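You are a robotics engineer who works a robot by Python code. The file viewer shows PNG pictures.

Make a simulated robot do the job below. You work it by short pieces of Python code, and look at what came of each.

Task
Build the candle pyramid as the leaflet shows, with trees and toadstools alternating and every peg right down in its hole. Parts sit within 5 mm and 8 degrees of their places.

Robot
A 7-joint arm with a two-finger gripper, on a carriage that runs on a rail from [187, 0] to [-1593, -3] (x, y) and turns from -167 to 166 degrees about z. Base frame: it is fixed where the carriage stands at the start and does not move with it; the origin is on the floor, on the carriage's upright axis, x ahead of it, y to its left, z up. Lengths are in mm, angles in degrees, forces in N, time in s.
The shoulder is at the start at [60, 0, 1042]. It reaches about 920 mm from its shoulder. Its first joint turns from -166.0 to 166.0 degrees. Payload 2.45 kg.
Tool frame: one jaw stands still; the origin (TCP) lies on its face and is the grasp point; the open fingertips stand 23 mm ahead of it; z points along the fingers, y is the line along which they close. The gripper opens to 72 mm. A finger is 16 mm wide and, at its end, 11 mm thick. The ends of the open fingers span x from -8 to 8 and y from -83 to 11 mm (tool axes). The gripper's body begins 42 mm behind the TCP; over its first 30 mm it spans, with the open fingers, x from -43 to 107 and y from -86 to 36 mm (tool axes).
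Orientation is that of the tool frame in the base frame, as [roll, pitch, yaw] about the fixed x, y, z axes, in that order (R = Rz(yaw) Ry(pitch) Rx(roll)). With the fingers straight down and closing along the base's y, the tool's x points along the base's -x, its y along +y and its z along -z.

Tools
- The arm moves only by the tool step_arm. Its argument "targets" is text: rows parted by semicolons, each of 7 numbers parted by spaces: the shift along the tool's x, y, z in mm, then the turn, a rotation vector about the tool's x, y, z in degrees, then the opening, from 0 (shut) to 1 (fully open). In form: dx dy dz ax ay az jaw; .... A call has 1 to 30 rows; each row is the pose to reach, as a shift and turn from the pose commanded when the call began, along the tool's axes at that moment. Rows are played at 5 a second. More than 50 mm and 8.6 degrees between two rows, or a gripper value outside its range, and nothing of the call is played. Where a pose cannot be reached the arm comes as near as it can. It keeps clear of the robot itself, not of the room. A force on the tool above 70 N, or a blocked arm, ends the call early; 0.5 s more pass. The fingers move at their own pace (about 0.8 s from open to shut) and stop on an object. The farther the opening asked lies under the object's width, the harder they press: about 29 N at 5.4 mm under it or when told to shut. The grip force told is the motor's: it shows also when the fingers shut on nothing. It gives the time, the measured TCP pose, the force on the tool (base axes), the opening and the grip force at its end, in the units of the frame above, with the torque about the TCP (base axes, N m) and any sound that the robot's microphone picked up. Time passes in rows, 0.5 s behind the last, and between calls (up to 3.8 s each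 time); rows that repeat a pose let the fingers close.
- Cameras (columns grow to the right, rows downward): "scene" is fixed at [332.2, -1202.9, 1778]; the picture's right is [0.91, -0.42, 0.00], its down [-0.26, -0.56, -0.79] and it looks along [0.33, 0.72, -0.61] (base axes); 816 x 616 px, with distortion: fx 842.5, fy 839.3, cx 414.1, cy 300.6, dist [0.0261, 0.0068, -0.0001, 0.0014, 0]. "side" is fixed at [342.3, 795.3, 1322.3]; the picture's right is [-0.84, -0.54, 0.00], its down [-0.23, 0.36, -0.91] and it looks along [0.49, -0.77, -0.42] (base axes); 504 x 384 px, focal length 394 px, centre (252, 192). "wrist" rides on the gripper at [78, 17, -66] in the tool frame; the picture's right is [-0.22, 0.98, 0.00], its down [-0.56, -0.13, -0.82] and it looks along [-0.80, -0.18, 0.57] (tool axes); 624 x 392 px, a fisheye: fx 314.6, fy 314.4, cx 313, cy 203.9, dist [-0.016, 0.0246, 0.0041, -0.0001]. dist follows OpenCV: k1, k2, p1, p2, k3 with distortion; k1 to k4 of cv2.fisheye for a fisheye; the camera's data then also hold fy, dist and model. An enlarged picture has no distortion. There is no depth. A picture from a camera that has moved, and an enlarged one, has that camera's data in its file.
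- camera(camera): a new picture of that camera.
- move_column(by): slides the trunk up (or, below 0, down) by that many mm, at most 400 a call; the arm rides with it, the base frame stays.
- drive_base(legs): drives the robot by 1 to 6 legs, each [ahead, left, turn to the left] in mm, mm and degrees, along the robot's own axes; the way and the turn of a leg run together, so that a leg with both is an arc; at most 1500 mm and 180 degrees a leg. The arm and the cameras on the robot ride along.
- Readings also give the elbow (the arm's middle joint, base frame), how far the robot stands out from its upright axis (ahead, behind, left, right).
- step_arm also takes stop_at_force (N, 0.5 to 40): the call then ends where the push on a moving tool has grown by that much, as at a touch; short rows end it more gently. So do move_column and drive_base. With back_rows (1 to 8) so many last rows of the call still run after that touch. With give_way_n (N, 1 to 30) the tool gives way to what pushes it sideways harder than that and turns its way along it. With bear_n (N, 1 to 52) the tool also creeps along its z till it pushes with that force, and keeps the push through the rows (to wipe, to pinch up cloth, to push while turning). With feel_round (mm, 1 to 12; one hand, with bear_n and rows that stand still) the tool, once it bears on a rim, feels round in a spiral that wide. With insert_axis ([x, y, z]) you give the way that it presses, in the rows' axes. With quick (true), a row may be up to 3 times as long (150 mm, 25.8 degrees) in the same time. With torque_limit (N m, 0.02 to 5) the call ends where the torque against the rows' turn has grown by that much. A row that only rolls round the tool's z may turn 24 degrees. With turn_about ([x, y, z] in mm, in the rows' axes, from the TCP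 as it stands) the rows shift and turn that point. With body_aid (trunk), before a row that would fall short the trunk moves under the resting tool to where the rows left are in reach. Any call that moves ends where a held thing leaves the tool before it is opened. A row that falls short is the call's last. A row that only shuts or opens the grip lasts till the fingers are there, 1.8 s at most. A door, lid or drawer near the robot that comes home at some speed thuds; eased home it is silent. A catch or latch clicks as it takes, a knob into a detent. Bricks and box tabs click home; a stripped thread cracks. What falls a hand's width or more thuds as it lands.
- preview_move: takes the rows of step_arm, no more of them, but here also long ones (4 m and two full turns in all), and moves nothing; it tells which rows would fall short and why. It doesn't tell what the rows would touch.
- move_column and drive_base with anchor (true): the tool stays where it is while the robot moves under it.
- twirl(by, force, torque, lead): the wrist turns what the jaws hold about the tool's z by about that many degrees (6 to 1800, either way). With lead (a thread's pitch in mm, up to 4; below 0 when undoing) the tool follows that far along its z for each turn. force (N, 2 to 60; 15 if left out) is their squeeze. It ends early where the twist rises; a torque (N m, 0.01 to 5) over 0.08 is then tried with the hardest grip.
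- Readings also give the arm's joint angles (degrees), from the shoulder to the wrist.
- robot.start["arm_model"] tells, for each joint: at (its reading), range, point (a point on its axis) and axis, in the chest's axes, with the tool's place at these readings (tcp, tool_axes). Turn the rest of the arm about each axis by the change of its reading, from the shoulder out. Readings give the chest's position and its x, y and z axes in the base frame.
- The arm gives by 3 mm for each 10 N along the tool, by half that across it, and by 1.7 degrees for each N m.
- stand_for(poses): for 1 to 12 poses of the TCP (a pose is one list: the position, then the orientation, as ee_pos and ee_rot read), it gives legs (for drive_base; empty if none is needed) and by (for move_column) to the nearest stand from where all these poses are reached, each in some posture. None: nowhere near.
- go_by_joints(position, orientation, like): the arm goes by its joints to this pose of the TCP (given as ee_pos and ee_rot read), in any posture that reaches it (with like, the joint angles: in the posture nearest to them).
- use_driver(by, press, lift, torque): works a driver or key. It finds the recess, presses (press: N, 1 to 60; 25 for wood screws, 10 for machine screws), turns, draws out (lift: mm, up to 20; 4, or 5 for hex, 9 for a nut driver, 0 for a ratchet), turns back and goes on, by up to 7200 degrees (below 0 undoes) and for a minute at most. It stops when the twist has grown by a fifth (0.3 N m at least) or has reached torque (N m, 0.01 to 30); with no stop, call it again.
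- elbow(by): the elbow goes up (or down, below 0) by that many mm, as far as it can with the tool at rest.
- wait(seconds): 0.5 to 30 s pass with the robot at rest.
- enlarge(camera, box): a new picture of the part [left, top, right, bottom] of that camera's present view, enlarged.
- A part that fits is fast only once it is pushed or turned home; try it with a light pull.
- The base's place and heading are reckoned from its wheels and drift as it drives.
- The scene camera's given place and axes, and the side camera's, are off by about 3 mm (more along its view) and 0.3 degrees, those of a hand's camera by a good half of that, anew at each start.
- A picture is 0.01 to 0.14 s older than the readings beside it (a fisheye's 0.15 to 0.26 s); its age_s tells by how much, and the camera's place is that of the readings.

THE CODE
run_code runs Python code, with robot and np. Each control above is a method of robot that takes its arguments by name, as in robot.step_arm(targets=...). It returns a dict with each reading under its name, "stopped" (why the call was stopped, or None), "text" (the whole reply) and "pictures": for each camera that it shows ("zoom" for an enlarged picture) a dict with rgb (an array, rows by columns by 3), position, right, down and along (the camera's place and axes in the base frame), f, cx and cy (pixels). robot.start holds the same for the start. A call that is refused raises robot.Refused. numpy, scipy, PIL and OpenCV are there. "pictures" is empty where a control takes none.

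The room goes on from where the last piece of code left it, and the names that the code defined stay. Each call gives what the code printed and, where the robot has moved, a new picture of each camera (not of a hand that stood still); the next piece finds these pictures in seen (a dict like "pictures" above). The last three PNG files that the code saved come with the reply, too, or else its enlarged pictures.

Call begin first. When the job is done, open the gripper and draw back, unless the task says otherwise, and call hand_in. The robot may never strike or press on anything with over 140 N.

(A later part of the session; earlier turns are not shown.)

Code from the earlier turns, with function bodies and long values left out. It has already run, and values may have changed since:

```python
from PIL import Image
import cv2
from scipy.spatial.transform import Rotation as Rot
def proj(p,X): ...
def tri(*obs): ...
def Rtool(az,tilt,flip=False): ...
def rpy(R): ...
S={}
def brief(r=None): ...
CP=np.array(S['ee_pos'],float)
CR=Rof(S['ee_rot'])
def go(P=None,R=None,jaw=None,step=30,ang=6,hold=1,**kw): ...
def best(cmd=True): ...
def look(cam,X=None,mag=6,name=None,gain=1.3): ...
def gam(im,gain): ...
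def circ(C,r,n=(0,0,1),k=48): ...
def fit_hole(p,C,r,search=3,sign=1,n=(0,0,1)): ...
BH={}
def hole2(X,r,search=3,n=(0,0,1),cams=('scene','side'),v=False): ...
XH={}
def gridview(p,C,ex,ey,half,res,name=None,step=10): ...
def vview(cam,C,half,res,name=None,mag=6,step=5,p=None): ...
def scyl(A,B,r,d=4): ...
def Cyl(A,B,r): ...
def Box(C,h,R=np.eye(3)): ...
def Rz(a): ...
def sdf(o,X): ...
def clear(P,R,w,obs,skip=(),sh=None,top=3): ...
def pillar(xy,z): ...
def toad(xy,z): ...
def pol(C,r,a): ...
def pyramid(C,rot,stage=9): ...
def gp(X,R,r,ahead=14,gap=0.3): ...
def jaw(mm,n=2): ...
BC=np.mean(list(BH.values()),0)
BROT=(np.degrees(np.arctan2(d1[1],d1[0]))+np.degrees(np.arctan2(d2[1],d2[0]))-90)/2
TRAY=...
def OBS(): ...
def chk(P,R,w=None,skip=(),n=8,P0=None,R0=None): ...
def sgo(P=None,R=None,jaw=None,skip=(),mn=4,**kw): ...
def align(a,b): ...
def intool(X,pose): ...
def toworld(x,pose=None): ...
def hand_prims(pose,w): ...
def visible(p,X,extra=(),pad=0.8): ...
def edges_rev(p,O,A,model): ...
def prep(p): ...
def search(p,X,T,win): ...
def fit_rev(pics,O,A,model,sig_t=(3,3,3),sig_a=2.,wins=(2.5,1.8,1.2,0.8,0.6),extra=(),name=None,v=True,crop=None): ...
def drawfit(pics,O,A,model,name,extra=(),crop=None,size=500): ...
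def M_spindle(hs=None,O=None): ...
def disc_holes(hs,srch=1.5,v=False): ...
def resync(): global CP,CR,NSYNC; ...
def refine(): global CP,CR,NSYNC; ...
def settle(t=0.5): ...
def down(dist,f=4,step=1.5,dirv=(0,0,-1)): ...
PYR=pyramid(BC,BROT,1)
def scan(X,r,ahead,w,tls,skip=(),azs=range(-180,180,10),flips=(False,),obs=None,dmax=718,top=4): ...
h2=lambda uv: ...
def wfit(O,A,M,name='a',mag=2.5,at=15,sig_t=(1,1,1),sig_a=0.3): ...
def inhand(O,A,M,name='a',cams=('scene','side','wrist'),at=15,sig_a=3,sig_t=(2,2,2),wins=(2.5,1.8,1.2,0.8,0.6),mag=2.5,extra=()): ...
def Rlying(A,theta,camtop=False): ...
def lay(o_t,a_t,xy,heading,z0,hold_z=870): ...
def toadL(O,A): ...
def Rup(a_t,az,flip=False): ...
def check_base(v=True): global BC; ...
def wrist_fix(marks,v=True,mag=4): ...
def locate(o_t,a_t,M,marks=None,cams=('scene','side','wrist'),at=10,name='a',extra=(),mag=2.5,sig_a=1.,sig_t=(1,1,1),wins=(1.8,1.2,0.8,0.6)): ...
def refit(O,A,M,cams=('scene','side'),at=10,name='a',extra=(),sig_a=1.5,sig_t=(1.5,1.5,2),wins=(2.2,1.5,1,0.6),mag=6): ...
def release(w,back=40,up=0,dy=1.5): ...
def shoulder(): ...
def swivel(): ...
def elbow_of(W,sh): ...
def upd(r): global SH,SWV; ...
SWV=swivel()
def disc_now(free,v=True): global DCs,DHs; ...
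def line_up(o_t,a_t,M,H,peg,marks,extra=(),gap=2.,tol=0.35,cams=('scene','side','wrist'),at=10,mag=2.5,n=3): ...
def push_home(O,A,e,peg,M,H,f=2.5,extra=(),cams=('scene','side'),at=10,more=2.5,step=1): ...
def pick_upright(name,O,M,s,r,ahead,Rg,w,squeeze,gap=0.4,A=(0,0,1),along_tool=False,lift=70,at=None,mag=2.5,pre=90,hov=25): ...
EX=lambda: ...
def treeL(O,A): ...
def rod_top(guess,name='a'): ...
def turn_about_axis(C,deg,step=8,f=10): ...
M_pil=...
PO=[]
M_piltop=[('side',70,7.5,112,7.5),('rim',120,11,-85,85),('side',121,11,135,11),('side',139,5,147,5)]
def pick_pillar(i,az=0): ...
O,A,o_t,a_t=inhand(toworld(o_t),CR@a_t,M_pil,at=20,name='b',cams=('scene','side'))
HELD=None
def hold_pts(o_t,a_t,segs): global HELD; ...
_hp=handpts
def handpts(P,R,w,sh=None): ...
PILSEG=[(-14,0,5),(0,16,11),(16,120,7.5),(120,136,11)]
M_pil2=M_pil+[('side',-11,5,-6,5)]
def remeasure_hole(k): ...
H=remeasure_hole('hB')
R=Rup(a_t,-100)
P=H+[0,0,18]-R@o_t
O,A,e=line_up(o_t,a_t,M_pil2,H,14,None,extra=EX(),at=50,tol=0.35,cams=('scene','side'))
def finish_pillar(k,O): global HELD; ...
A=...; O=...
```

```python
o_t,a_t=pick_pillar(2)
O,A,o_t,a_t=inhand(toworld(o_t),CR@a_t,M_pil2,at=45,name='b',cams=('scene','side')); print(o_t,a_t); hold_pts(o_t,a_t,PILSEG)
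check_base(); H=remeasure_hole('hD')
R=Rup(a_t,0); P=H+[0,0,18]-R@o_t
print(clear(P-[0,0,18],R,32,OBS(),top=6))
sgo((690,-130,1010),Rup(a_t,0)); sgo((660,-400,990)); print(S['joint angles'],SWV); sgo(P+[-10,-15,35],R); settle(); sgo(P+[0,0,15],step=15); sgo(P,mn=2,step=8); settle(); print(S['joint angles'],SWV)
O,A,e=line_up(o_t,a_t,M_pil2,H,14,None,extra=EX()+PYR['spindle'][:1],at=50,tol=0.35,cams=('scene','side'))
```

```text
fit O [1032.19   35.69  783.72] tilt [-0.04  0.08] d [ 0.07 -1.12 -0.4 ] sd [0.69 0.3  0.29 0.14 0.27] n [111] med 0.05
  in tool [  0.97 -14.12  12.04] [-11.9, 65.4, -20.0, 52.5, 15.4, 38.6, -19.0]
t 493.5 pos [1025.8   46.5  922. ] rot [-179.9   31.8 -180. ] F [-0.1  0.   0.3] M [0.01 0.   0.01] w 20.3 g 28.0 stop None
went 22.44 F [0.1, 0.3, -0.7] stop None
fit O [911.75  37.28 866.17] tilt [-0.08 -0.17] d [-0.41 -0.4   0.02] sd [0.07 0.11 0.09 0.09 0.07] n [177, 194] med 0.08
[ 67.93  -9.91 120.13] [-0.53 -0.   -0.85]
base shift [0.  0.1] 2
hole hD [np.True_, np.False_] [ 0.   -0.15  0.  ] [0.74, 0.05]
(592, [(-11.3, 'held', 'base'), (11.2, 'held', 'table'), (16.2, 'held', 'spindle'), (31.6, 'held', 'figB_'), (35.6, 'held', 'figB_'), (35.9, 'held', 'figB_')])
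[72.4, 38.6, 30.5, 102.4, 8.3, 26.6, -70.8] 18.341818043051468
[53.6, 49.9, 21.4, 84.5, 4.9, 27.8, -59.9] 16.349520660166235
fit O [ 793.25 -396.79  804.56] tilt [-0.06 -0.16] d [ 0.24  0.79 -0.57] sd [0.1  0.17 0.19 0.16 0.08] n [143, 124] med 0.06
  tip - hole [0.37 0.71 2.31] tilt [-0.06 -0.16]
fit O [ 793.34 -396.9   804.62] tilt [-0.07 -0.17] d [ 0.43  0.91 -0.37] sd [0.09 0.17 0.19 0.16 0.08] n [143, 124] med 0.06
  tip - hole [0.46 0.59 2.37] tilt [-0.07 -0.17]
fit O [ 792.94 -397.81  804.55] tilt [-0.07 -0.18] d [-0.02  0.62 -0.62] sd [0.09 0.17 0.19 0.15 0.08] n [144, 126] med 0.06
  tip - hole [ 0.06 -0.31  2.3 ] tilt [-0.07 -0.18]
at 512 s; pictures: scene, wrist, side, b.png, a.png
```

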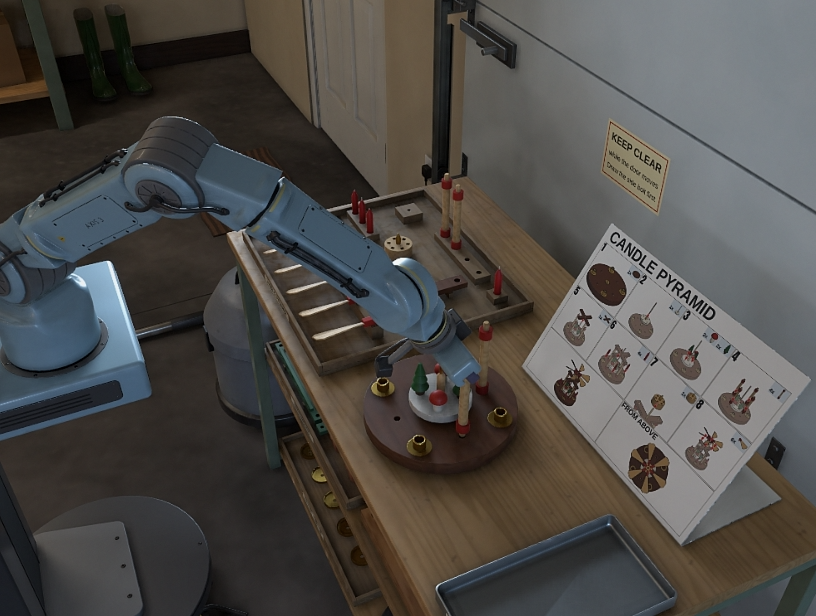

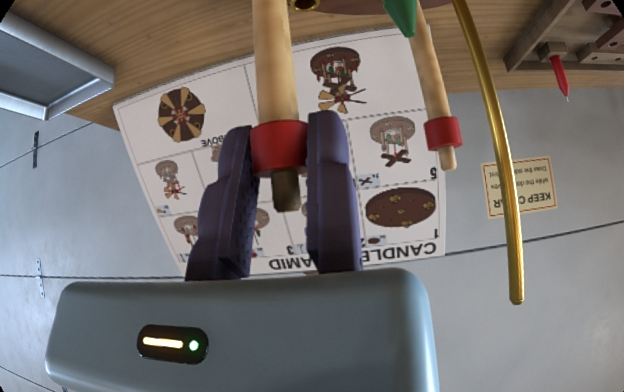

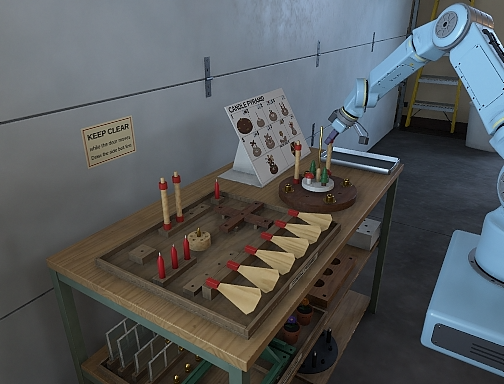

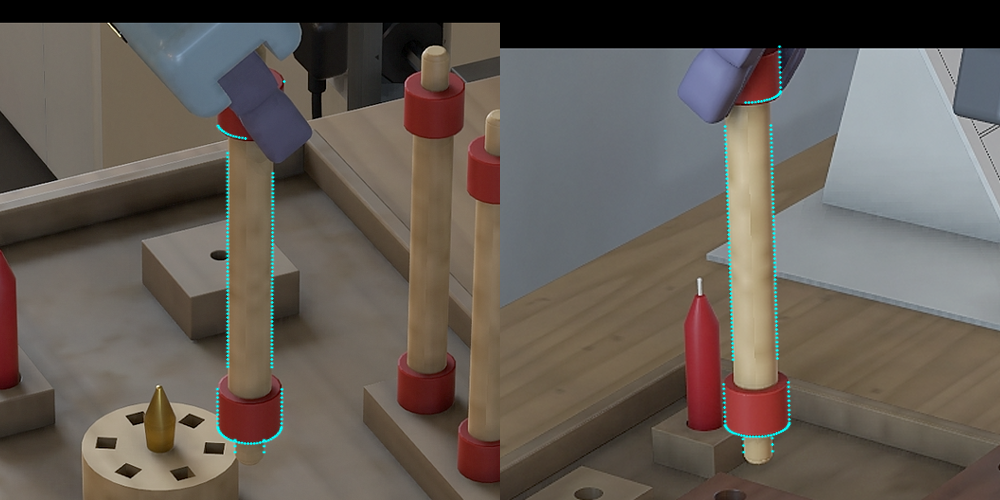

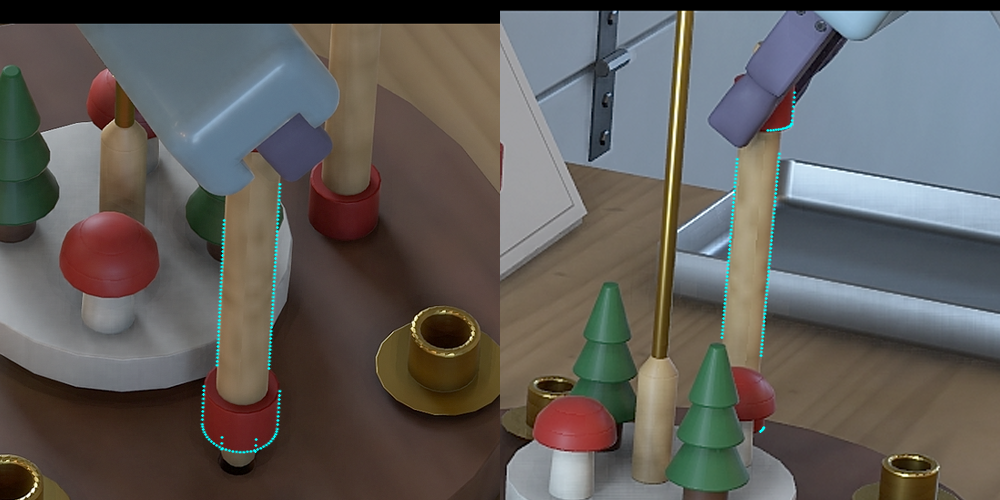

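```python
O,A=push_home(O,A,e,14,M_pil,H,f=4,extra=EX()+PYR['spindle'][:1],at=50)
assert O[2]-H[2]<1.2
finish_pillar('hD',O); sgo(CP+[-70,0,50]); sgo((690,-130,1030),Rtool(0,32)); settle()
O,A=refit(H,[0,0,1],M_pil,at=70,extra=PYR['spindle']+PYR['figB_']+PYR['figD_'],mag=5,name='c'); print(O-H)
o_t,a_t=pick_pillar(1,5)
O,A,o_t,a_t=inhand(toworld(o_t),CR@a_t,M_pil2,at=45,name='b',cams=('scene','side')); print(o_t,a_t); hold_pts(o_t,a_t,PILSEG)
H=remeasure_hole('hA'); print(BH['hA']-np.r_[pol(BC,78,90+BROT),788.25])
R=Rup(a_t,-45); P=H+[0,0,18]-R@o_t
print(clear(P-[0,0,18],R,32,OBS(),top=6))
sgo((800,-60,1010),Rup(a_t,-25)); sgo(P+[-5,30,40],R); settle(); sgo(P+[0,0,15],step=15); sgo(P,mn=2,step=8); settle(); print(S['joint angles'],SWV)
O,A,e=line_up(o_t,a_t,M_pil2,H,14,None,extra=EX()+PYR['spindle'][:1],at=50,tol=0.4,cams=('scene','side'))
```

```text
>> stopped in row 19: the force on the tool changed by as much as was asked; the commanded pose now lies on the row's line, as far along as the tool got
went 17.28 F [-0.5, 0.3, -0.5] stop stopped in row 19: the force on the tool changed by as much as was asked; the commanded pose now lies on the row's line, as far along as the tool got
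fit O [ 792.96 -396.95  788.04] tilt [-0.24 -0.42] d [-0.18  0.33  0.66] sd [0.11 0.19 0.19 0.17 0.08] n [137, 104] med 0.07
  seat [ 0.07  0.51 -0.2 ]
fit O [ 793.08 -396.75  787.77] tilt [-0.23 -0.33] d [ 0.18  0.7  -0.47] sd [0.09 0.14 0.09 0.09 0.05] n [222, 126] med 0.07
[ 0.18  0.7  -0.47]
fit O [1032.32   86.91  783.67] tilt [-0.08  0.13] d [ 0.29  0.09 -0.42] sd [0.71 0.27 0.3  0.14 0.27] n [106] med 0.03
  in tool [  0.29 -13.25  12.92] [-12.0, 64.9, -11.3, 51.6, 4.2, 37.7, -14.0]
t 534.6 pos [1025.6   96.8  922.1] rot [ 180.    31.9 -174.7] F [0.3 0.1 1.4] M [-0.04  0.06  0.04] w 20.4 g 28.8 stop None
went 21.62 F [0.2, 0.0, -0.4] stop None
fit O [911.    87.43 867.12] tilt [-0.03 -0.16] d [0.08 0.53 0.69] sd [0.07 0.1  0.09 0.09 0.08] n [170, 191] med 0.08
[ 67.36 -10.1  120.08] [-0.53 -0.   -0.85]
hole hA [np.False_, np.True_] [-0.05  0.05  0.  ] [0.08, 0.49]
[-0.12  0.04  0.02]
(512, [(-11.3, 'held', 'base'), (11.3, 'held', 'table'), (16.0, 'held', 'spindle'), (31.3, 'held', 'figA_'), (35.3, 'held', 'figA_'), (35.6, 'held', 'figA_')])
[-0.7, 42.4, -27.8, 104.1, 20.5, 10.1, 4.6] -18.688958046936644
fit O [ 793.79 -241.51  806.04] tilt [-0.08 -0.07] d [-0.18  0.26 -0.69] sd [0.07 0.14 0.12 0.12 0.06] n [147, 154] med 0.07
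  tip - hole [ 0.49 -0.2   3.77] tilt [-0.08 -0.07]
fit O [ 793.83 -241.42  804.51] tilt [-0.09 -0.1 ] d [ 0.58 -0.34  0.15] sd [0.07 0.14 0.13 0.12 0.06] n [150, 150] med 0.06
  tip - hole [ 0.53 -0.1   2.24] tilt [-0.09 -0.1 ]
fit O [ 792.94 -241.04  803.52] tilt [-0.1  -0.05] d [ 0.59 -0.02 -0.28] sd [0.07 0.15 0.13 0.12 0.06] n [148, 152] med 0.07
  tip - hole [-0.35  0.27  1.26] tilt [-0.1  -0.05]
at 550 s; pictures: scene, wrist, side, c.png, b.png, a.png
```

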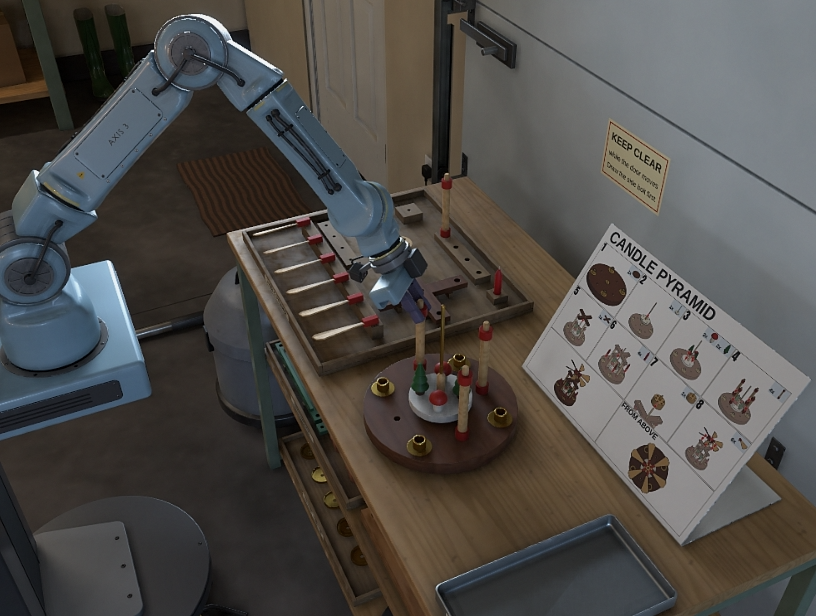

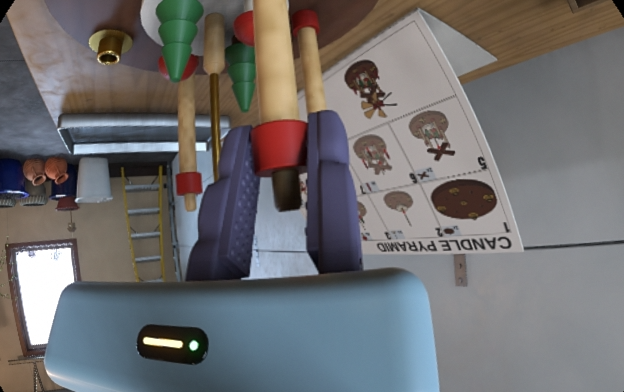

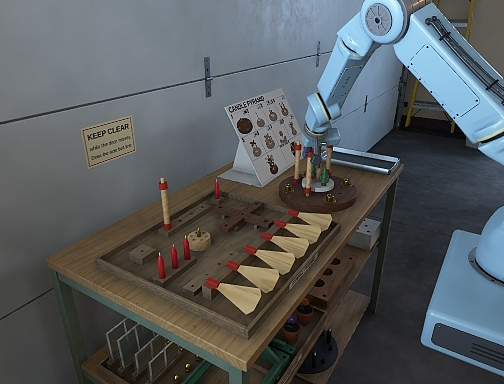

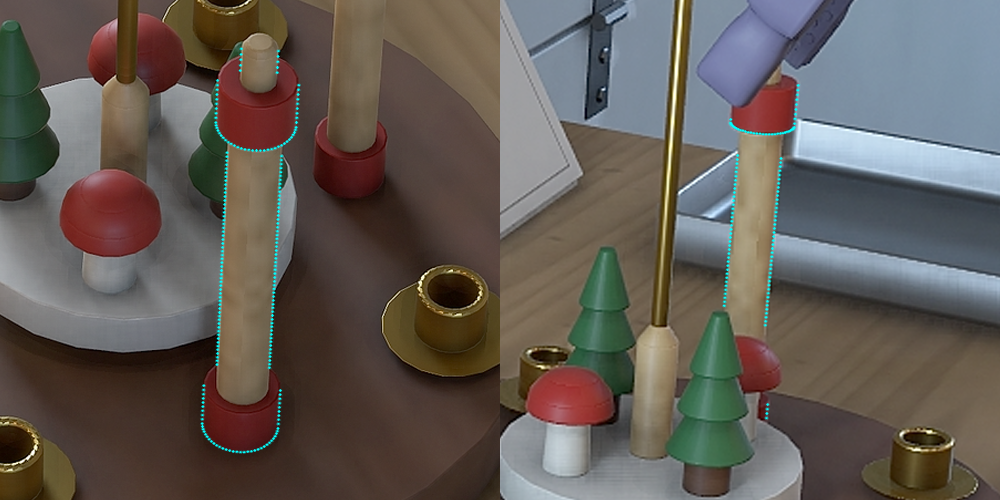

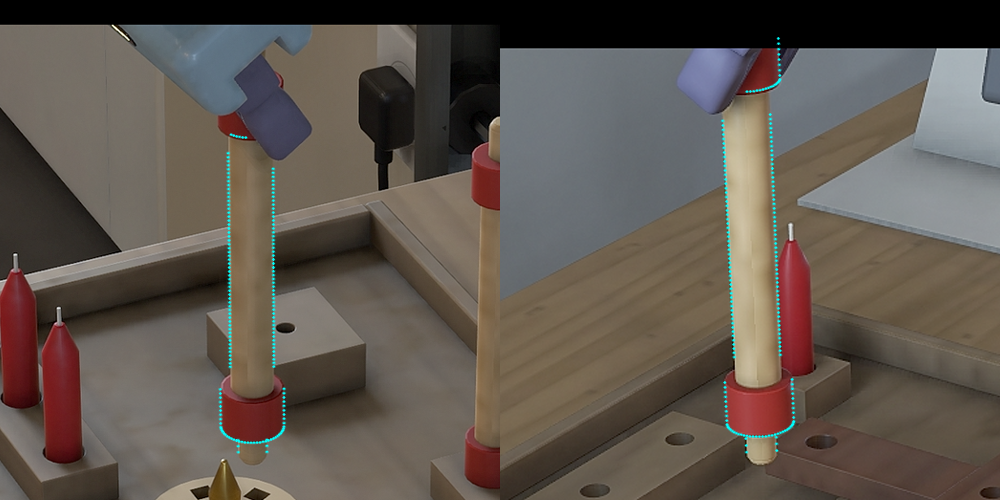

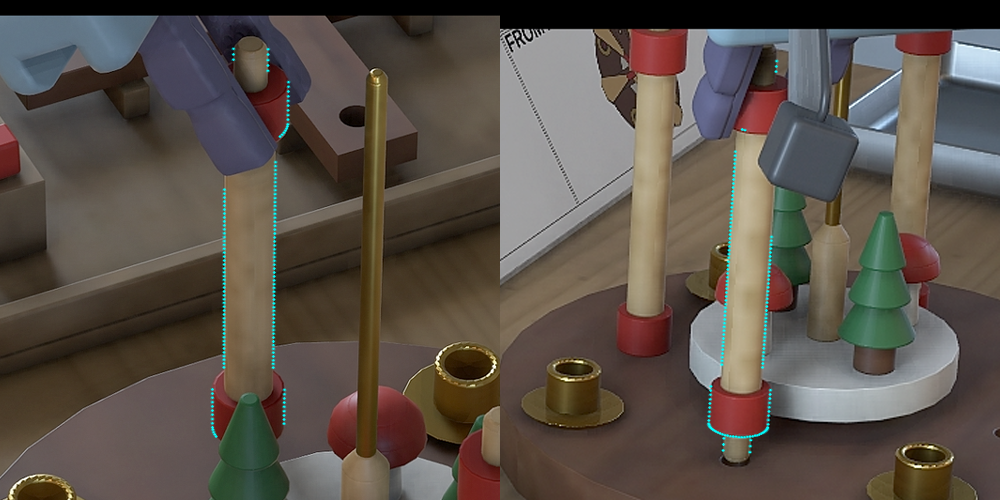

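```python
O,A=push_home(O,A,e,14,M_pil,H,f=4,extra=EX()+PYR['spindle'][:1],at=50)
assert O[2]-H[2]<1.2
finish_pillar('hA',O); sgo(CP+[-20,50,50]); sgo((840,20,1030),Rtool(0,32)); settle()
O,A=refit(H,[0,0,1],M_pil,at=70,extra=PYR['spindle']+PYR['figD_'],mag=5,name='c'); print(O-H)
o_t,a_t=pick_pillar(0,8)
O,A,o_t,a_t=inhand(toworld(o_t),CR@a_t,M_pil2,at=45,name='b',cams=('scene','side')); print(o_t,a_t); hold_pts(o_t,a_t,PILSEG)
H=remeasure_hole('hC')
R=Rup(a_t,-10); P=H+[0,0,18]-R@o_t
print(clear(P-[0,0,18],R,32,OBS(),top=6))
sgo((690,-100,1010),Rup(a_t,-10)); sgo(P+[-30,0,60],R); settle(); sgo(P+[0,0,15],step=15); sgo(P,mn=2,step=8); settle(); print(S['joint angles'],SWV)
O,A,e=line_up(o_t,a_t,M_pil2,H,14,None,extra=EX()+PYR['spindle'][:1],at=50,tol=0.45,cams=('scene','side'))
```

```text
>> stopped in row 18: the force on the tool changed by as much as was asked; the commanded pose now lies on the row's line, as far along as the tool got
went 15.46 F [-0.7, 0.6, -0.3] stop stopped in row 18: the force on the tool changed by as much as was asked; the commanded pose now lies on the row's line, as far along as the tool got
fit O [ 793.36 -241.74  788.63] tilt [-0.3   0.14] d [ 0.74 -0.21 -0.07] sd [0.07 0.16 0.13 0.13 0.06] n [138, 144] med 0.05
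  seat [ 0.05 -0.45  0.36]
fit O [ 793.19 -241.59  787.84] tilt [-0.03  0.06] d [-0.12 -0.3  -0.43] sd [0.07 0.15 0.1  0.09 0.05] n [182, 222] med 0.1
[-0.12 -0.3  -0.43]
fit O [1032.15  136.31  783.41] tilt [-0.14  0.05] d [ 0.11 -0.45 -0.61] sd [0.71 0.26 0.29 0.14 0.27] n [108] med 0.03
  in tool [  0.31 -13.48  12.54] [-15.3, 66.5, -11.3, 48.1, 2.8, 39.8, -13.1]
t 571.3 pos [1023.3  147.   922.8] rot [ 180.    31.9 -172.2] F [0.3 0.1 0.1] M [-0.05 -0.02  0.02] w 20.4 g 28.4 stop None
went 22.56 F [0.5, -0.3, -0.6] stop None
fit O [911.34 136.99 866.81] tilt [-0.07 -0.  ] d [-0.99  0.37  0.73] sd [0.07 0.1  0.09 0.09 0.08] n [182, 193] med 0.08
[ 68.27 -10.58 119.9 ] [-0.53  0.   -0.85]
hole hC [np.True_, np.True_] [-0.03 -0.06  0.02] [0.95, 0.53]
(475, [(-11.3, 'held', 'base'), (11.3, 'held', 'table'), (15.8, 'held', 'spindle'), (31.3, 'held', 'figD_'), (34.3, 'held', 'figD_'), (35.4, 'held', 'figD_')])
[57.1, 38.5, 25.9, 111.9, -3.3, 5.0, -29.5] 16.003840905269147
fit O [ 715.58 -318.99  806.38] tilt [ 0.02 -0.1 ] d [0.29 0.62 0.46] sd [0.06 0.12 0.09 0.11 0.06] n [167, 189] med 0.08
  tip - hole [0.48 0.08 4.06] tilt [ 0.02 -0.1 ]
fit O [ 714.66 -318.56  804.33] tilt [ 0.03 -0.1 ] d [0.15 0.64 0.29] sd [0.06 0.12 0.1  0.11 0.06] n [167, 189] med 0.09
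  tip - hole [-0.44  0.51  2.01] tilt [ 0.03 -0.1 ]
fit O [ 715.59 -318.99  804.26] tilt [ 0.04 -0.1 ] d [0.93 0.48 0.09] sd [0.06 0.12 0.1  0.11 0.06] n [166, 189] med 0.07
  tip - hole [0.49 0.08 1.94] tilt [ 0.04 -0.1 ]
at 589 s; pictures: scene, wrist, side, c.png, b.png, a.png
```

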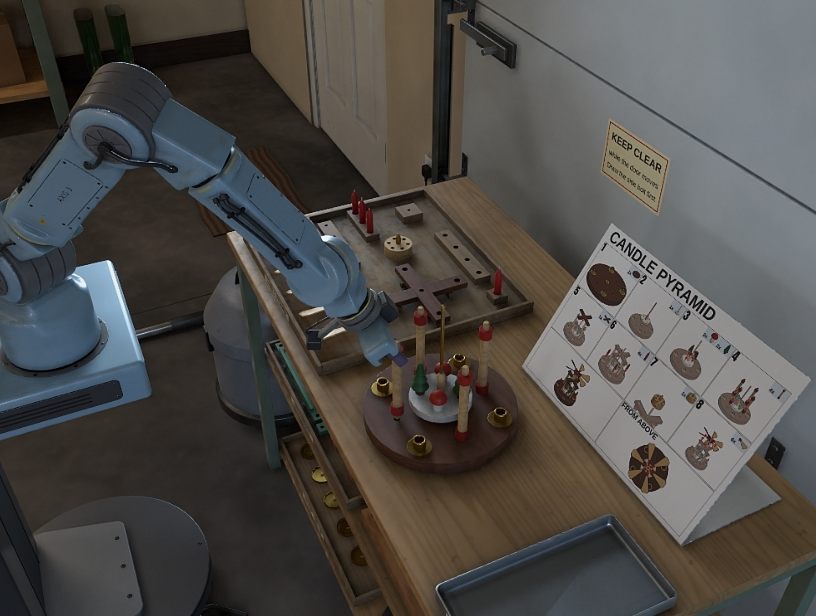

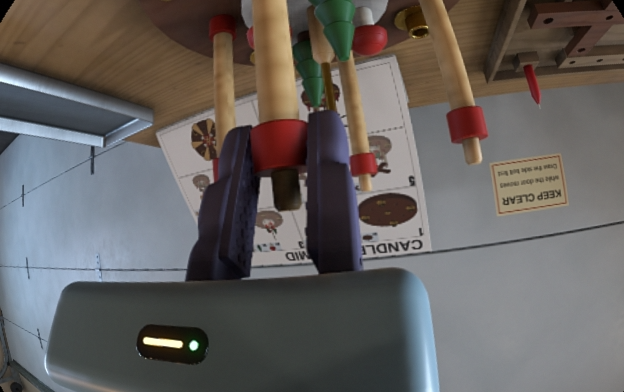

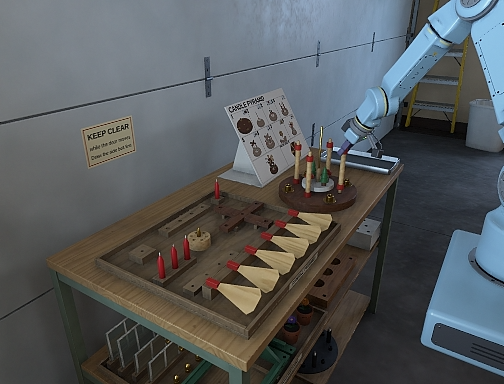

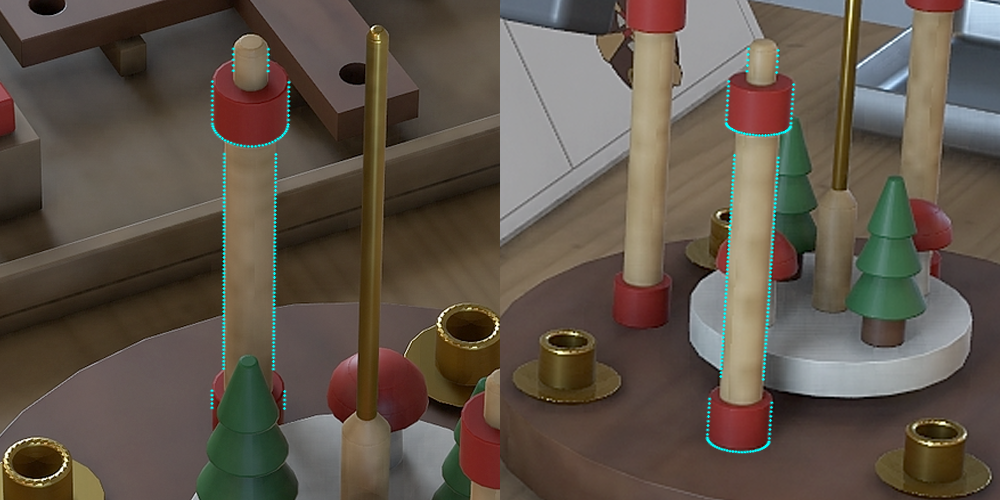

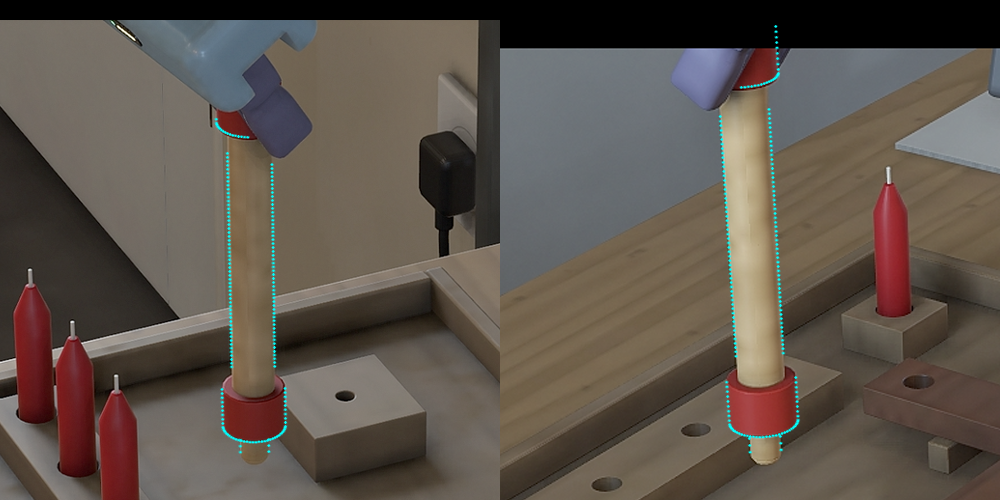

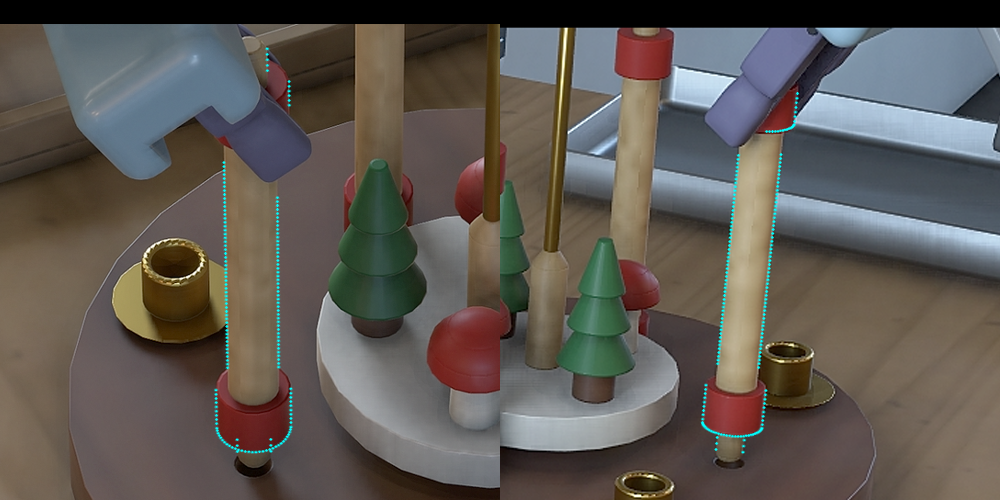

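```python
O,A=push_home(O,A,e,14,M_pil,H,f=4,extra=EX()+PYR['spindle'][:1],at=50)
assert O[2]-H[2]<1.2
finish_pillar('hC',O); sgo(CP+[-30,20,60]); sgo((620,-60,1120),Rtool(0,10)); settle(); upd(robot.elbow(by=60)); print(S['joint angles'],SWV)
def pillars_now(name=None):
    out={}; ims=[]
    for k in ('hA','hB','hC','hD'):
        ex=PYR['spindle']+[o for n,v_ in PYR.items() if n.startswith(('fig','pil','cross','cand')) and n!='pil_'+k for o in v_]
        O,A=refit(BH[k],[0,0,1],M_pil,at=70,extra=ex,mag=5,name='t'); out[k]=O+145*A; print('   ',k,O-BH[k],'top',out[k])
    return out
PT_=pillars_now()
for k in XH: XH[k]=hole2(XH[k],5.8 if k!='xc' else 4.6,v=True)
vview('scene',XH['x-y']+[0,-15,-5],25,0.06,'a')
p=look('scene',XH['xc'],4); gridview(p,XH['xc'],(1,0,0),(0,-1,0),100,0.2,'b')
```

```text
>> stopped in row 19: the force on the tool changed by as much as was asked; the commanded pose now lies on the row's line, as far along as the tool got
went 16.02 F [0.3, 0.0, 0.2] stop stopped in row 19: the force on the tool changed by as much as was asked; the commanded pose now lies on the row's line, as far along as the tool got
fit O [ 715.29 -318.81  788.71] tilt [ 0.02 -0.19] d [-0.62  0.66  0.51] sd [0.07 0.12 0.1  0.12 0.06] n [159, 182] med 0.08
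  seat [0.2  0.24 0.39]
  >> out of reach, approached as far as the arm can: row 1
[45.4, 3.6, 37.2, 121.2, -15.1, 53.6, -22.1] 2.5069304328060418
fit O [ 793.18 -241.59  787.85] tilt [-0.02  0.07] d [-0.13 -0.3  -0.41] sd [0.07 0.15 0.1  0.09 0.05] n [182, 222] med 0.11
    hA [-0.13 -0.3  -0.41] top [ 793.13 -241.41  932.85]
fit O [ 871.05 -319.22  788.15] tilt [-0.08 -0.02] d [-0.15  0.48 -0.03] sd [0.07 0.12 0.1  0.08 0.05] n [222, 222] med 0.12
    hB [-0.15  0.48 -0.03] top [ 870.85 -319.27  933.15]
fit O [ 715.37 -318.53  788.44] tilt [-0.04 -0.01] d [0.28 0.52 0.12] sd [0.06 0.13 0.1  0.09 0.05] n [222, 222] med 0.13
    hC [0.28 0.52 0.12] top [ 715.26 -318.56  933.44]
fit O [ 793.07 -396.76  787.77] tilt [-0.21 -0.31] d [ 0.17  0.69 -0.48] sd [0.09 0.14 0.09 0.09 0.05] n [222, 144] med 0.07
    hD [ 0.17  0.69 -0.48] top [ 792.52 -397.55  932.77]
[897.1  -28.52 792.35] [0.07 0.07] [(np.float64(4.5), 1.46), (np.float64(4.6), 0.59)]
[897.    49.46 792.34] [0.07 0.07] [(np.float64(5.7), 1.37), (np.float64(5.8), 0.58)]
[975.01 -28.09 792.18] [0.11 0.11] [(np.float64(6.1), 1.02), (np.float64(5.8), 0.41)]
[819.01 -28.41 792.19] [0.1 0.1] [(np.float64(6.1), 1.24), (np.float64(5.9), 0.5)]
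[ 897.15 -106.37  792.42] [0.04 0.04] [(np.float64(5.7), 0.95), (np.float64(5.8), 0.58)]
at 601 s; pictures: scene, wrist, side, t.png, a.png, b.png
```

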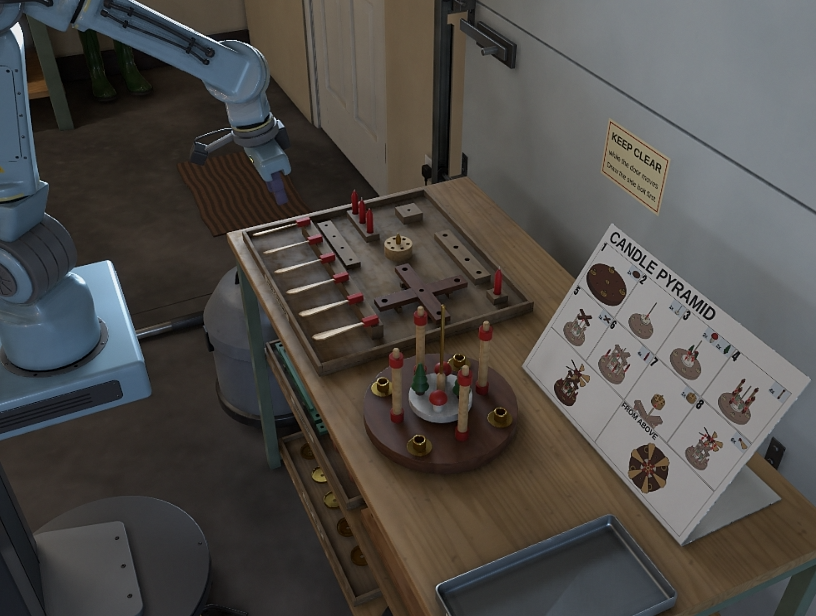

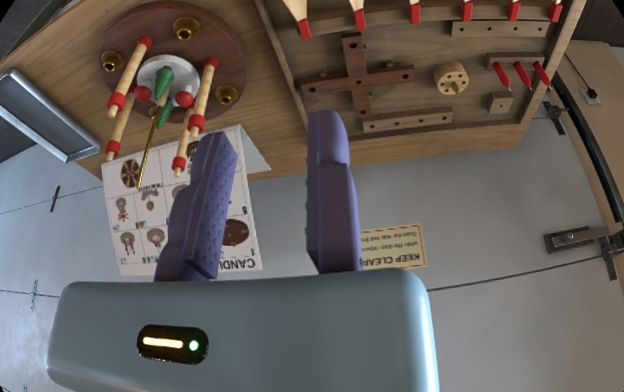

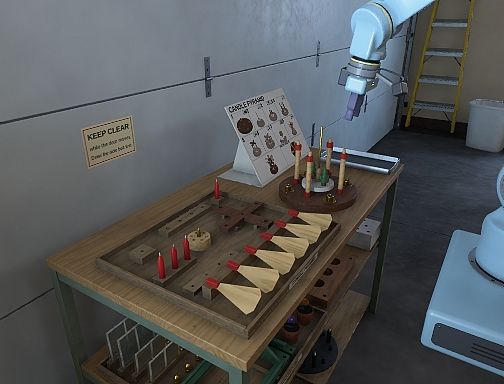

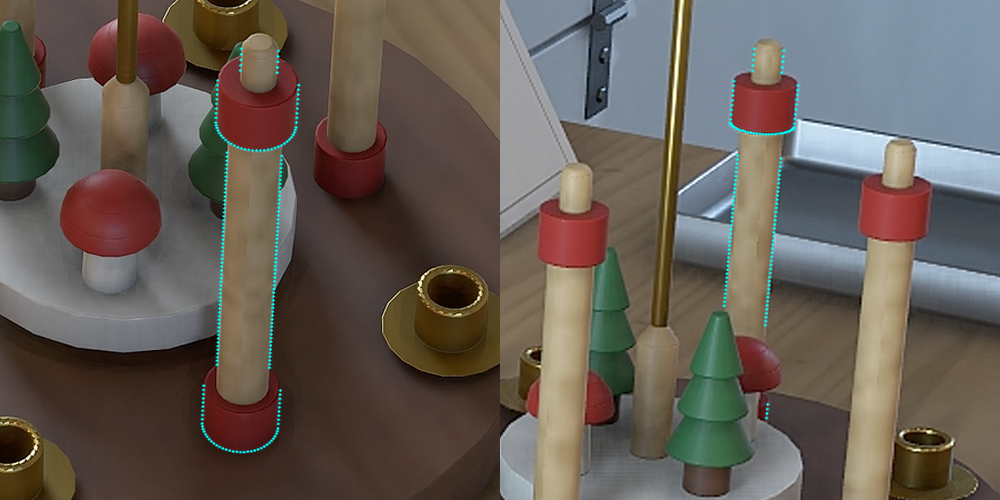

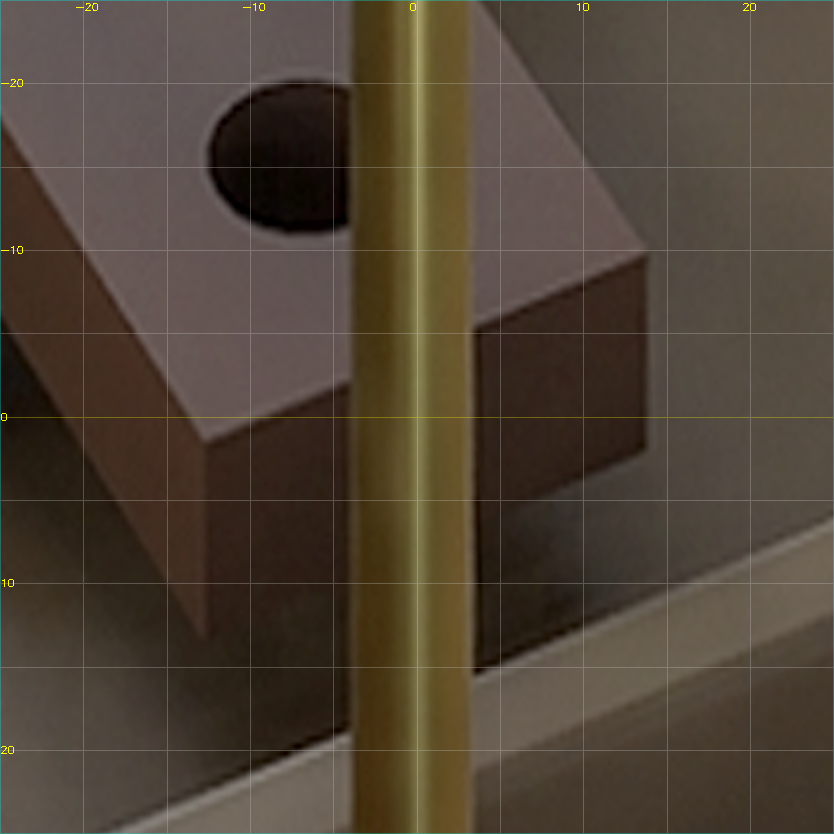

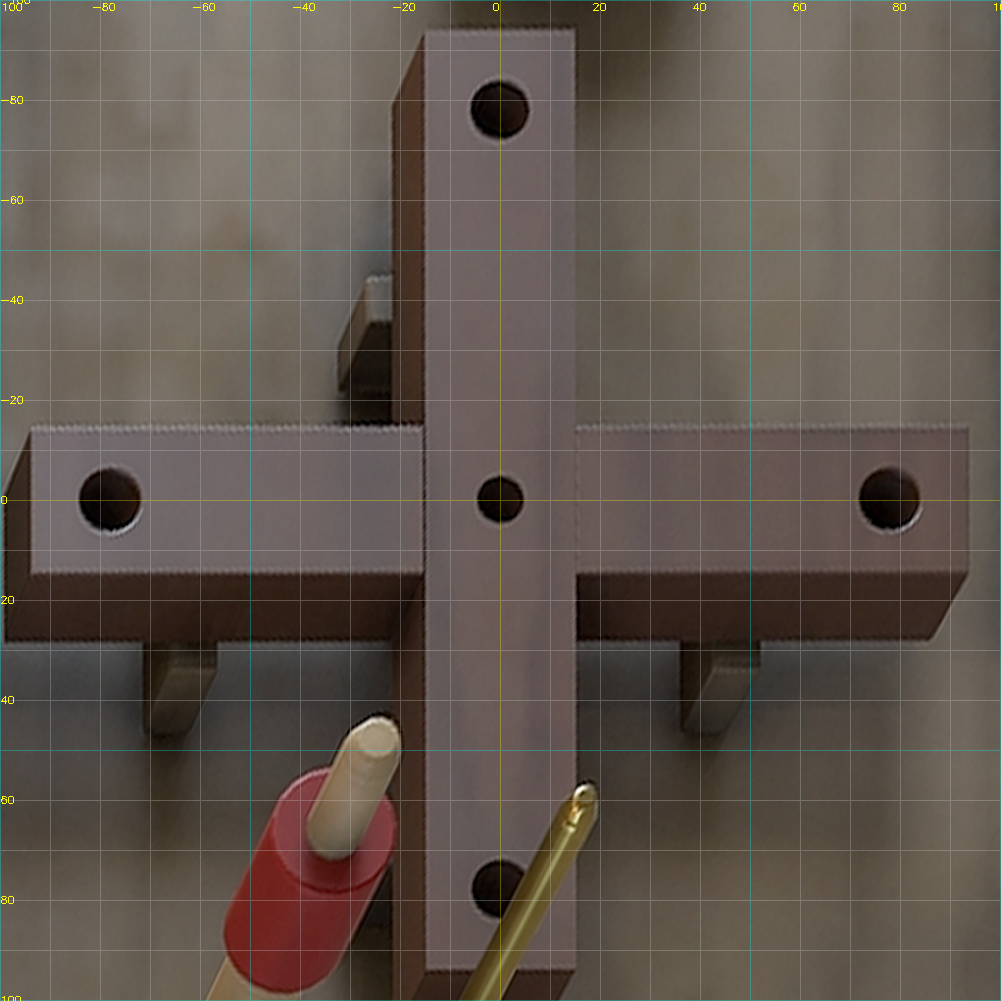

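```python
def seg(A,B,d=2.,trim=1.):
    A=np.array(A,float);B=np.array(B,float); Ln=np.linalg.norm(B-A); T=(B-A)/Ln; s=np.linspace(trim,Ln-trim,max(2,int(Ln/d))); return A+s[:,None]*T,np.tile(T,(len(s),1))
def poly(P,d=2.,closed=True,trim=1.):
    e=[seg(P[i],P[(i+1)%len(P)],d,trim) for i in range(len(P)-(0 if closed else 1))]; return np.vstack([x[0] for x in e]),np.vstack([x[1] for x in e])
def ring(C,r,d=1.):
    t=np.linspace(0,2*np.pi,int(2*np.pi*r/d),endpoint=False); return np.array(C,float)+r*np.stack([np.cos(t),np.sin(t),0*t],1),np.stack([-np.sin(t),np.cos(t),0*t],1)
def cat(*e): return np.vstack([x[0] for x in e]),np.vstack([x[1] for x in e])
def place_prims(pr,O,R): return [Cyl(O+R@o[1],O+R@o[2],o[3]) if o[0]=='c' else Box(O+R@o[1],o[2],R@o[3]) for o in pr]
def fit6(pics,O,R,E,prims=(),extra=(),sig_t=(2,2,2),sig_r=(2,2,2),wins=(2.5,1.8,1.2,0.8,0.6),name=None,v=True,size=600):
    O=np.array(O,float); O0,R0=O.copy(),R.copy()
    def vis(p,O,R):
        X=O+E[0]@R.T; m=visible(p,X,extra)
        d=p['position']-X; d/=np.linalg.norm(d,axis=1)[:,None]; t=np.r_[np.arange(0.6,12,0.6),np.arange(12,200,2)]; Y=X[:,None]+d[:,None]*t[None,:,None]
        for q in place_prims(prims,O,R): m&=sdf(q,Y.reshape(-1,3)).reshape(Y.shape[:2]).min(1)>-0.12
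        return X,m
    for win in wins:
        dat=[]
        for p in pics:
            X,m=vis(p,O,R)
            if m.sum()>2: dat.append((p,X[m])+search(p,X[m],E[1][m]@R.T,win))
        mv=lambda x:Rot.from_rotvec(np.radians(x[3:])).as_matrix()
        res=lambda x:np.concatenate([((proj(p,O+x[:3]+(X-O)@mv(x).T)-q)*nn).sum(1)/sc*w/0.25 for p,X,q,nn,sc,w in dat])
        pri=lambda x:np.r_[(O+x[:3]-O0)/sig_t,Rot.from_matrix(mv(x)@R@R0.T).as_rotvec(degrees=True)/sig_r]
        x=np.zeros(6); I=np.eye(6)*1e-3
        for it in range(4):
            r=res(x); J=np.stack([(res(x+I[k])-r)/1e-3 for k in range(6)],1); pr=pri(x); Jp=np.stack([(pri(x+I[k])-pr)/1e-3 for k in range(6)],1)
            w=1/(1+(r/(win*1.6))**2)/4; Hs=J.T@(J*w[:,None])+Jp.T@Jp; x=x-np.linalg.solve(Hs,J.T@(r*w)+Jp.T@pr)
        R=mv(x)@R; O=O+x[:3]
    if v: print('fit6 O',O,'rpy',rpy(R),'d',O-O0,'sd',np.sqrt(np.diag(np.linalg.inv(Hs))),'n',[len(d[1]) for d in dat],'med',round(float(np.median(np.abs(r))*0.25),2))
    if name:
        ims=[]
        for p in pics:
            X,m=vis(p,O,R); uv=proj(p,X); uvc=np.clip(uv,0,[p['rgb'].shape[1],p['rgb'].shape[0]]); c=(uvc.min(0)+uvc.max(0))/2; h=max((uvc.max(0)-uvc.min(0)).max()*0.6,20); s=size/(2*h)
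            M=np.array([[s,0,size/2-s*c[0]],[0,s,size/2-s*c[1]]]); im=cv2.warpAffine(gam(p['rgb'],1.3),M,(size,size),flags=cv2.INTER_CUBIC)
            for q in uv[m]@M[:,:2].T+M[:,2]: cv2.circle(im,(int(np.clip(q[0],-1e4,1e4)*16),int(np.clip(q[1],-1e4,1e4)*16)),12,(0,255,255),-1,cv2.LINE_AA,4)
            ims.append(im)
        Image.fromarray(np.hstack(ims)).save(name+'.png')
    return O,R
ol=[Rz(90*i)@np.array(q,float) for i in range(4) for q in [(15,-15,0),(94,-15,0),(94,15,0)]]
E_cross=cat(poly(ol,3),poly([q-[0,0,12] for q in ol],3),*[seg(q,q-[0,0,12],2) for q in ol],ring((0,0,0),4.6),*[ring(Rz(90*i)@[78,0,0],5.8 if i%2 else 6.05) for i in range(4)])
P_cross=[Box((0,0,-6),(94,15,6)),Box((0,0,-6),(15,94,6))]
pics=[look(c,XH['xc'],4.5 if c=='scene' else 4) for c in ('scene','side')]
XO,XR=fit6(pics,XH['xc'],Rz(0.1),E_cross,P_cross,extra=EX(),name='b')
TRAY['cross0']=place_prims(P_cross,XO,XR); TRAY['sup']=[Box(XO+Rz(90*i)@[52,0,-18],(4.5,21,6),Rz(90*i)) for i in range(4)]
Rg=XR@Rtool(0,0); Rg=Rtool(rpy(XR)[2],0); Pg=gp(XO+Rz(rpy(XR)[2])@[-54,0,-10.5],Rg,15,23,0); y=Rg[:,1]
print(Pg,clear(Pg+2*y,Rg,40,OBS(),top=4))
sgo(Pg+2*y+[0,0,110],Rg,jaw=40/72); settle(); sgo(Pg+2*y+[0,0,20],mn=1.5); settle(); sgo(Pg+1.5*y,mn=1,step=5,stop_at_force=5); settle(); brief()
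d=wrist_fix([(XH[k],5.8) for k in XH if k!='xc']); print(intool(XO-d,best()))
```

```text
fit6 O [897.06 -28.35 792.46] rpy [-0.03  0.06  0.09] d [-0.04  0.17  0.12] sd [0.04 0.05 0.04 0.04 0.04 0.03] n [543, 580] med 0.08
[843.04 -13.43 804.96] (602, [(1.5, 'fix', 'sup'), (2.0, 'fix', 'cross0'), (2.6, 'mov', 'sup'), (8.0, 'mov', 'cross0')])
t 608.7 pos [843.6 -11.6 804. ] rot [-179.9    0.  -179.9] F [ 0.5  1.  -0.9] M [0.   0.01 0.02] w 40.1 g 0.0 stop None
hand shift [-0.39  0.26  0.13] marks 2 res [-0.02  0.12  0.03 -0.14]
[-54.2  -16.97  12.23]
at 609 s; pictures: scene, wrist, side, b.png
```

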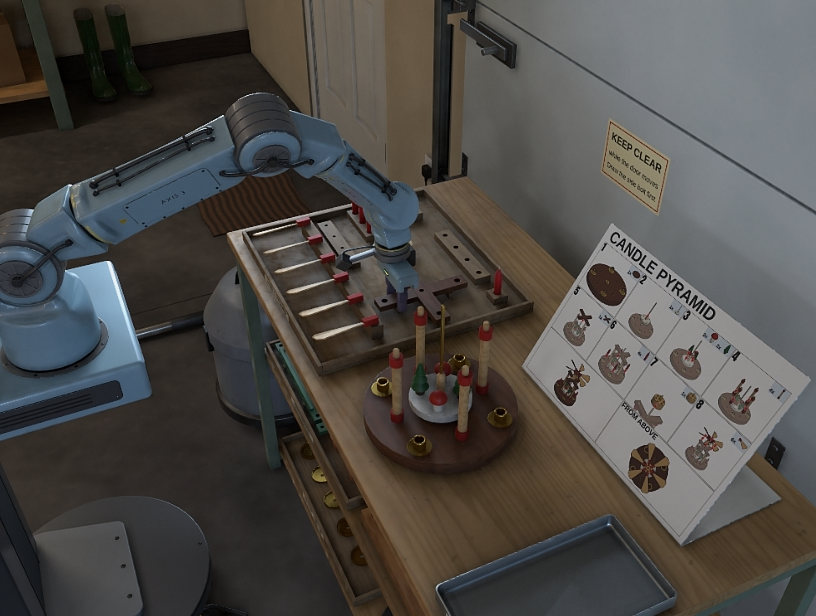

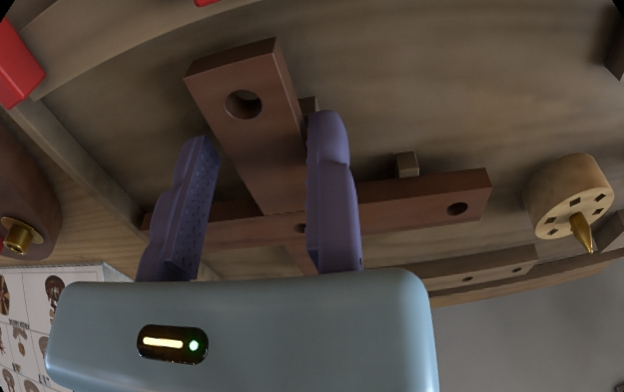

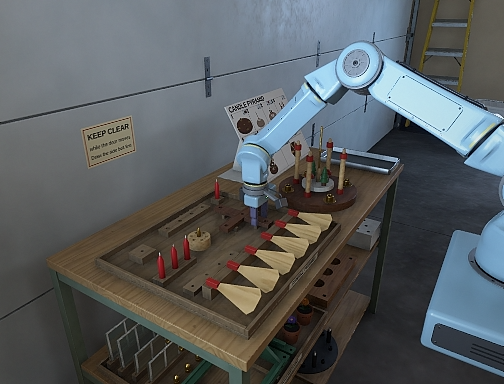

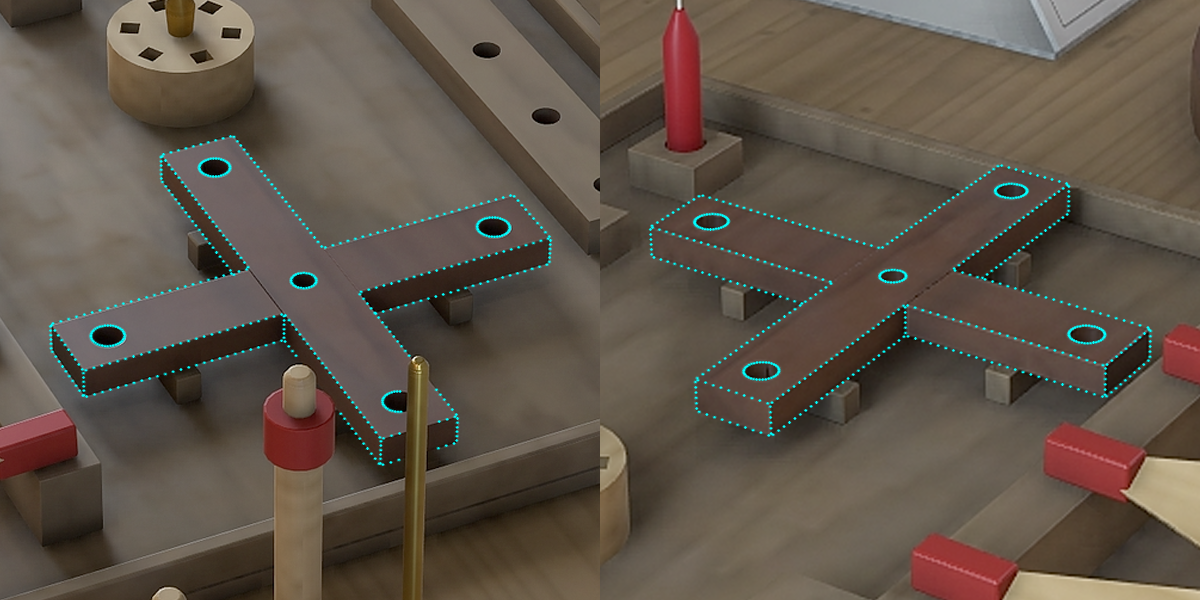

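```python
go(CP-1.7*CR[:,1]); settle(); jaw(0,4); brief()
pose0=best(); x_o=intool(XO,pose0); x_R=pose0[1].T@XR; del TRAY['cross0']
go(CP+[0,0,6],step=2); go(CP+[0,0,70],step=12); r=settle(); brief(); print(r['mean force'])
def cross_now(name='a',extra=None,wins=(2.5,1.8,1.2,0.8,0.6),sig_r=(2,2,2)):
    global x_o,x_R
    P,R=best(); O=P+R@x_o; pics=[look(c,O,4 if c=='scene' else 5) for c in ('scene','side')]
    O,Rx=fit6(pics,O,R@x_R,E_cross,P_cross,extra=EX() if extra is None else extra,name=name,wins=wins,sig_r=sig_r); return O,Rx
O,Rx=cross_now(wins=(4,3,2,1.2,0.8,0.6)); P,R=best(); x_o=intool(O,(P,R)); x_R=R.T@Rx; print(x_o)
settle(3); O,Rx=cross_now()
```

```text
t 611.1 pos [842.8 -12.9 804.5] rot [-179.9    0.   180. ] F [ 1.4  0.7 -0.4] M [-0.03 -0.01  0.  ] w 29.0 g 29.4 stop None
t 615.0 pos [841.9 -14.2 881.4] rot [-179.9   -0.1 -179.9] F [-0.3 -0.4 -0.8] M [-0.01  0.02  0.02] w 29.0 g 29.0 stop None
[0.34, 0.17, -0.56]
fit6 O [897.2  -28.62 868.49] rpy [ 0.11  0.25 -0.01] d [ 0.69  0.4  -0.09] sd [0.04 0.06 0.04 0.05 0.04 0.04] n [431, 440] med 0.09
[-54.66 -14.84  12.48]
fit6 O [897.21 -28.6  868.44] rpy [ 0.11  0.26 -0.01] d [ 0.03  0.04 -0.05] sd [0.04 0.06 0.04 0.05 0.04 0.04] n [431, 440] med 0.09
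at 618 s; pictures: scene, wrist, side, a.png
```

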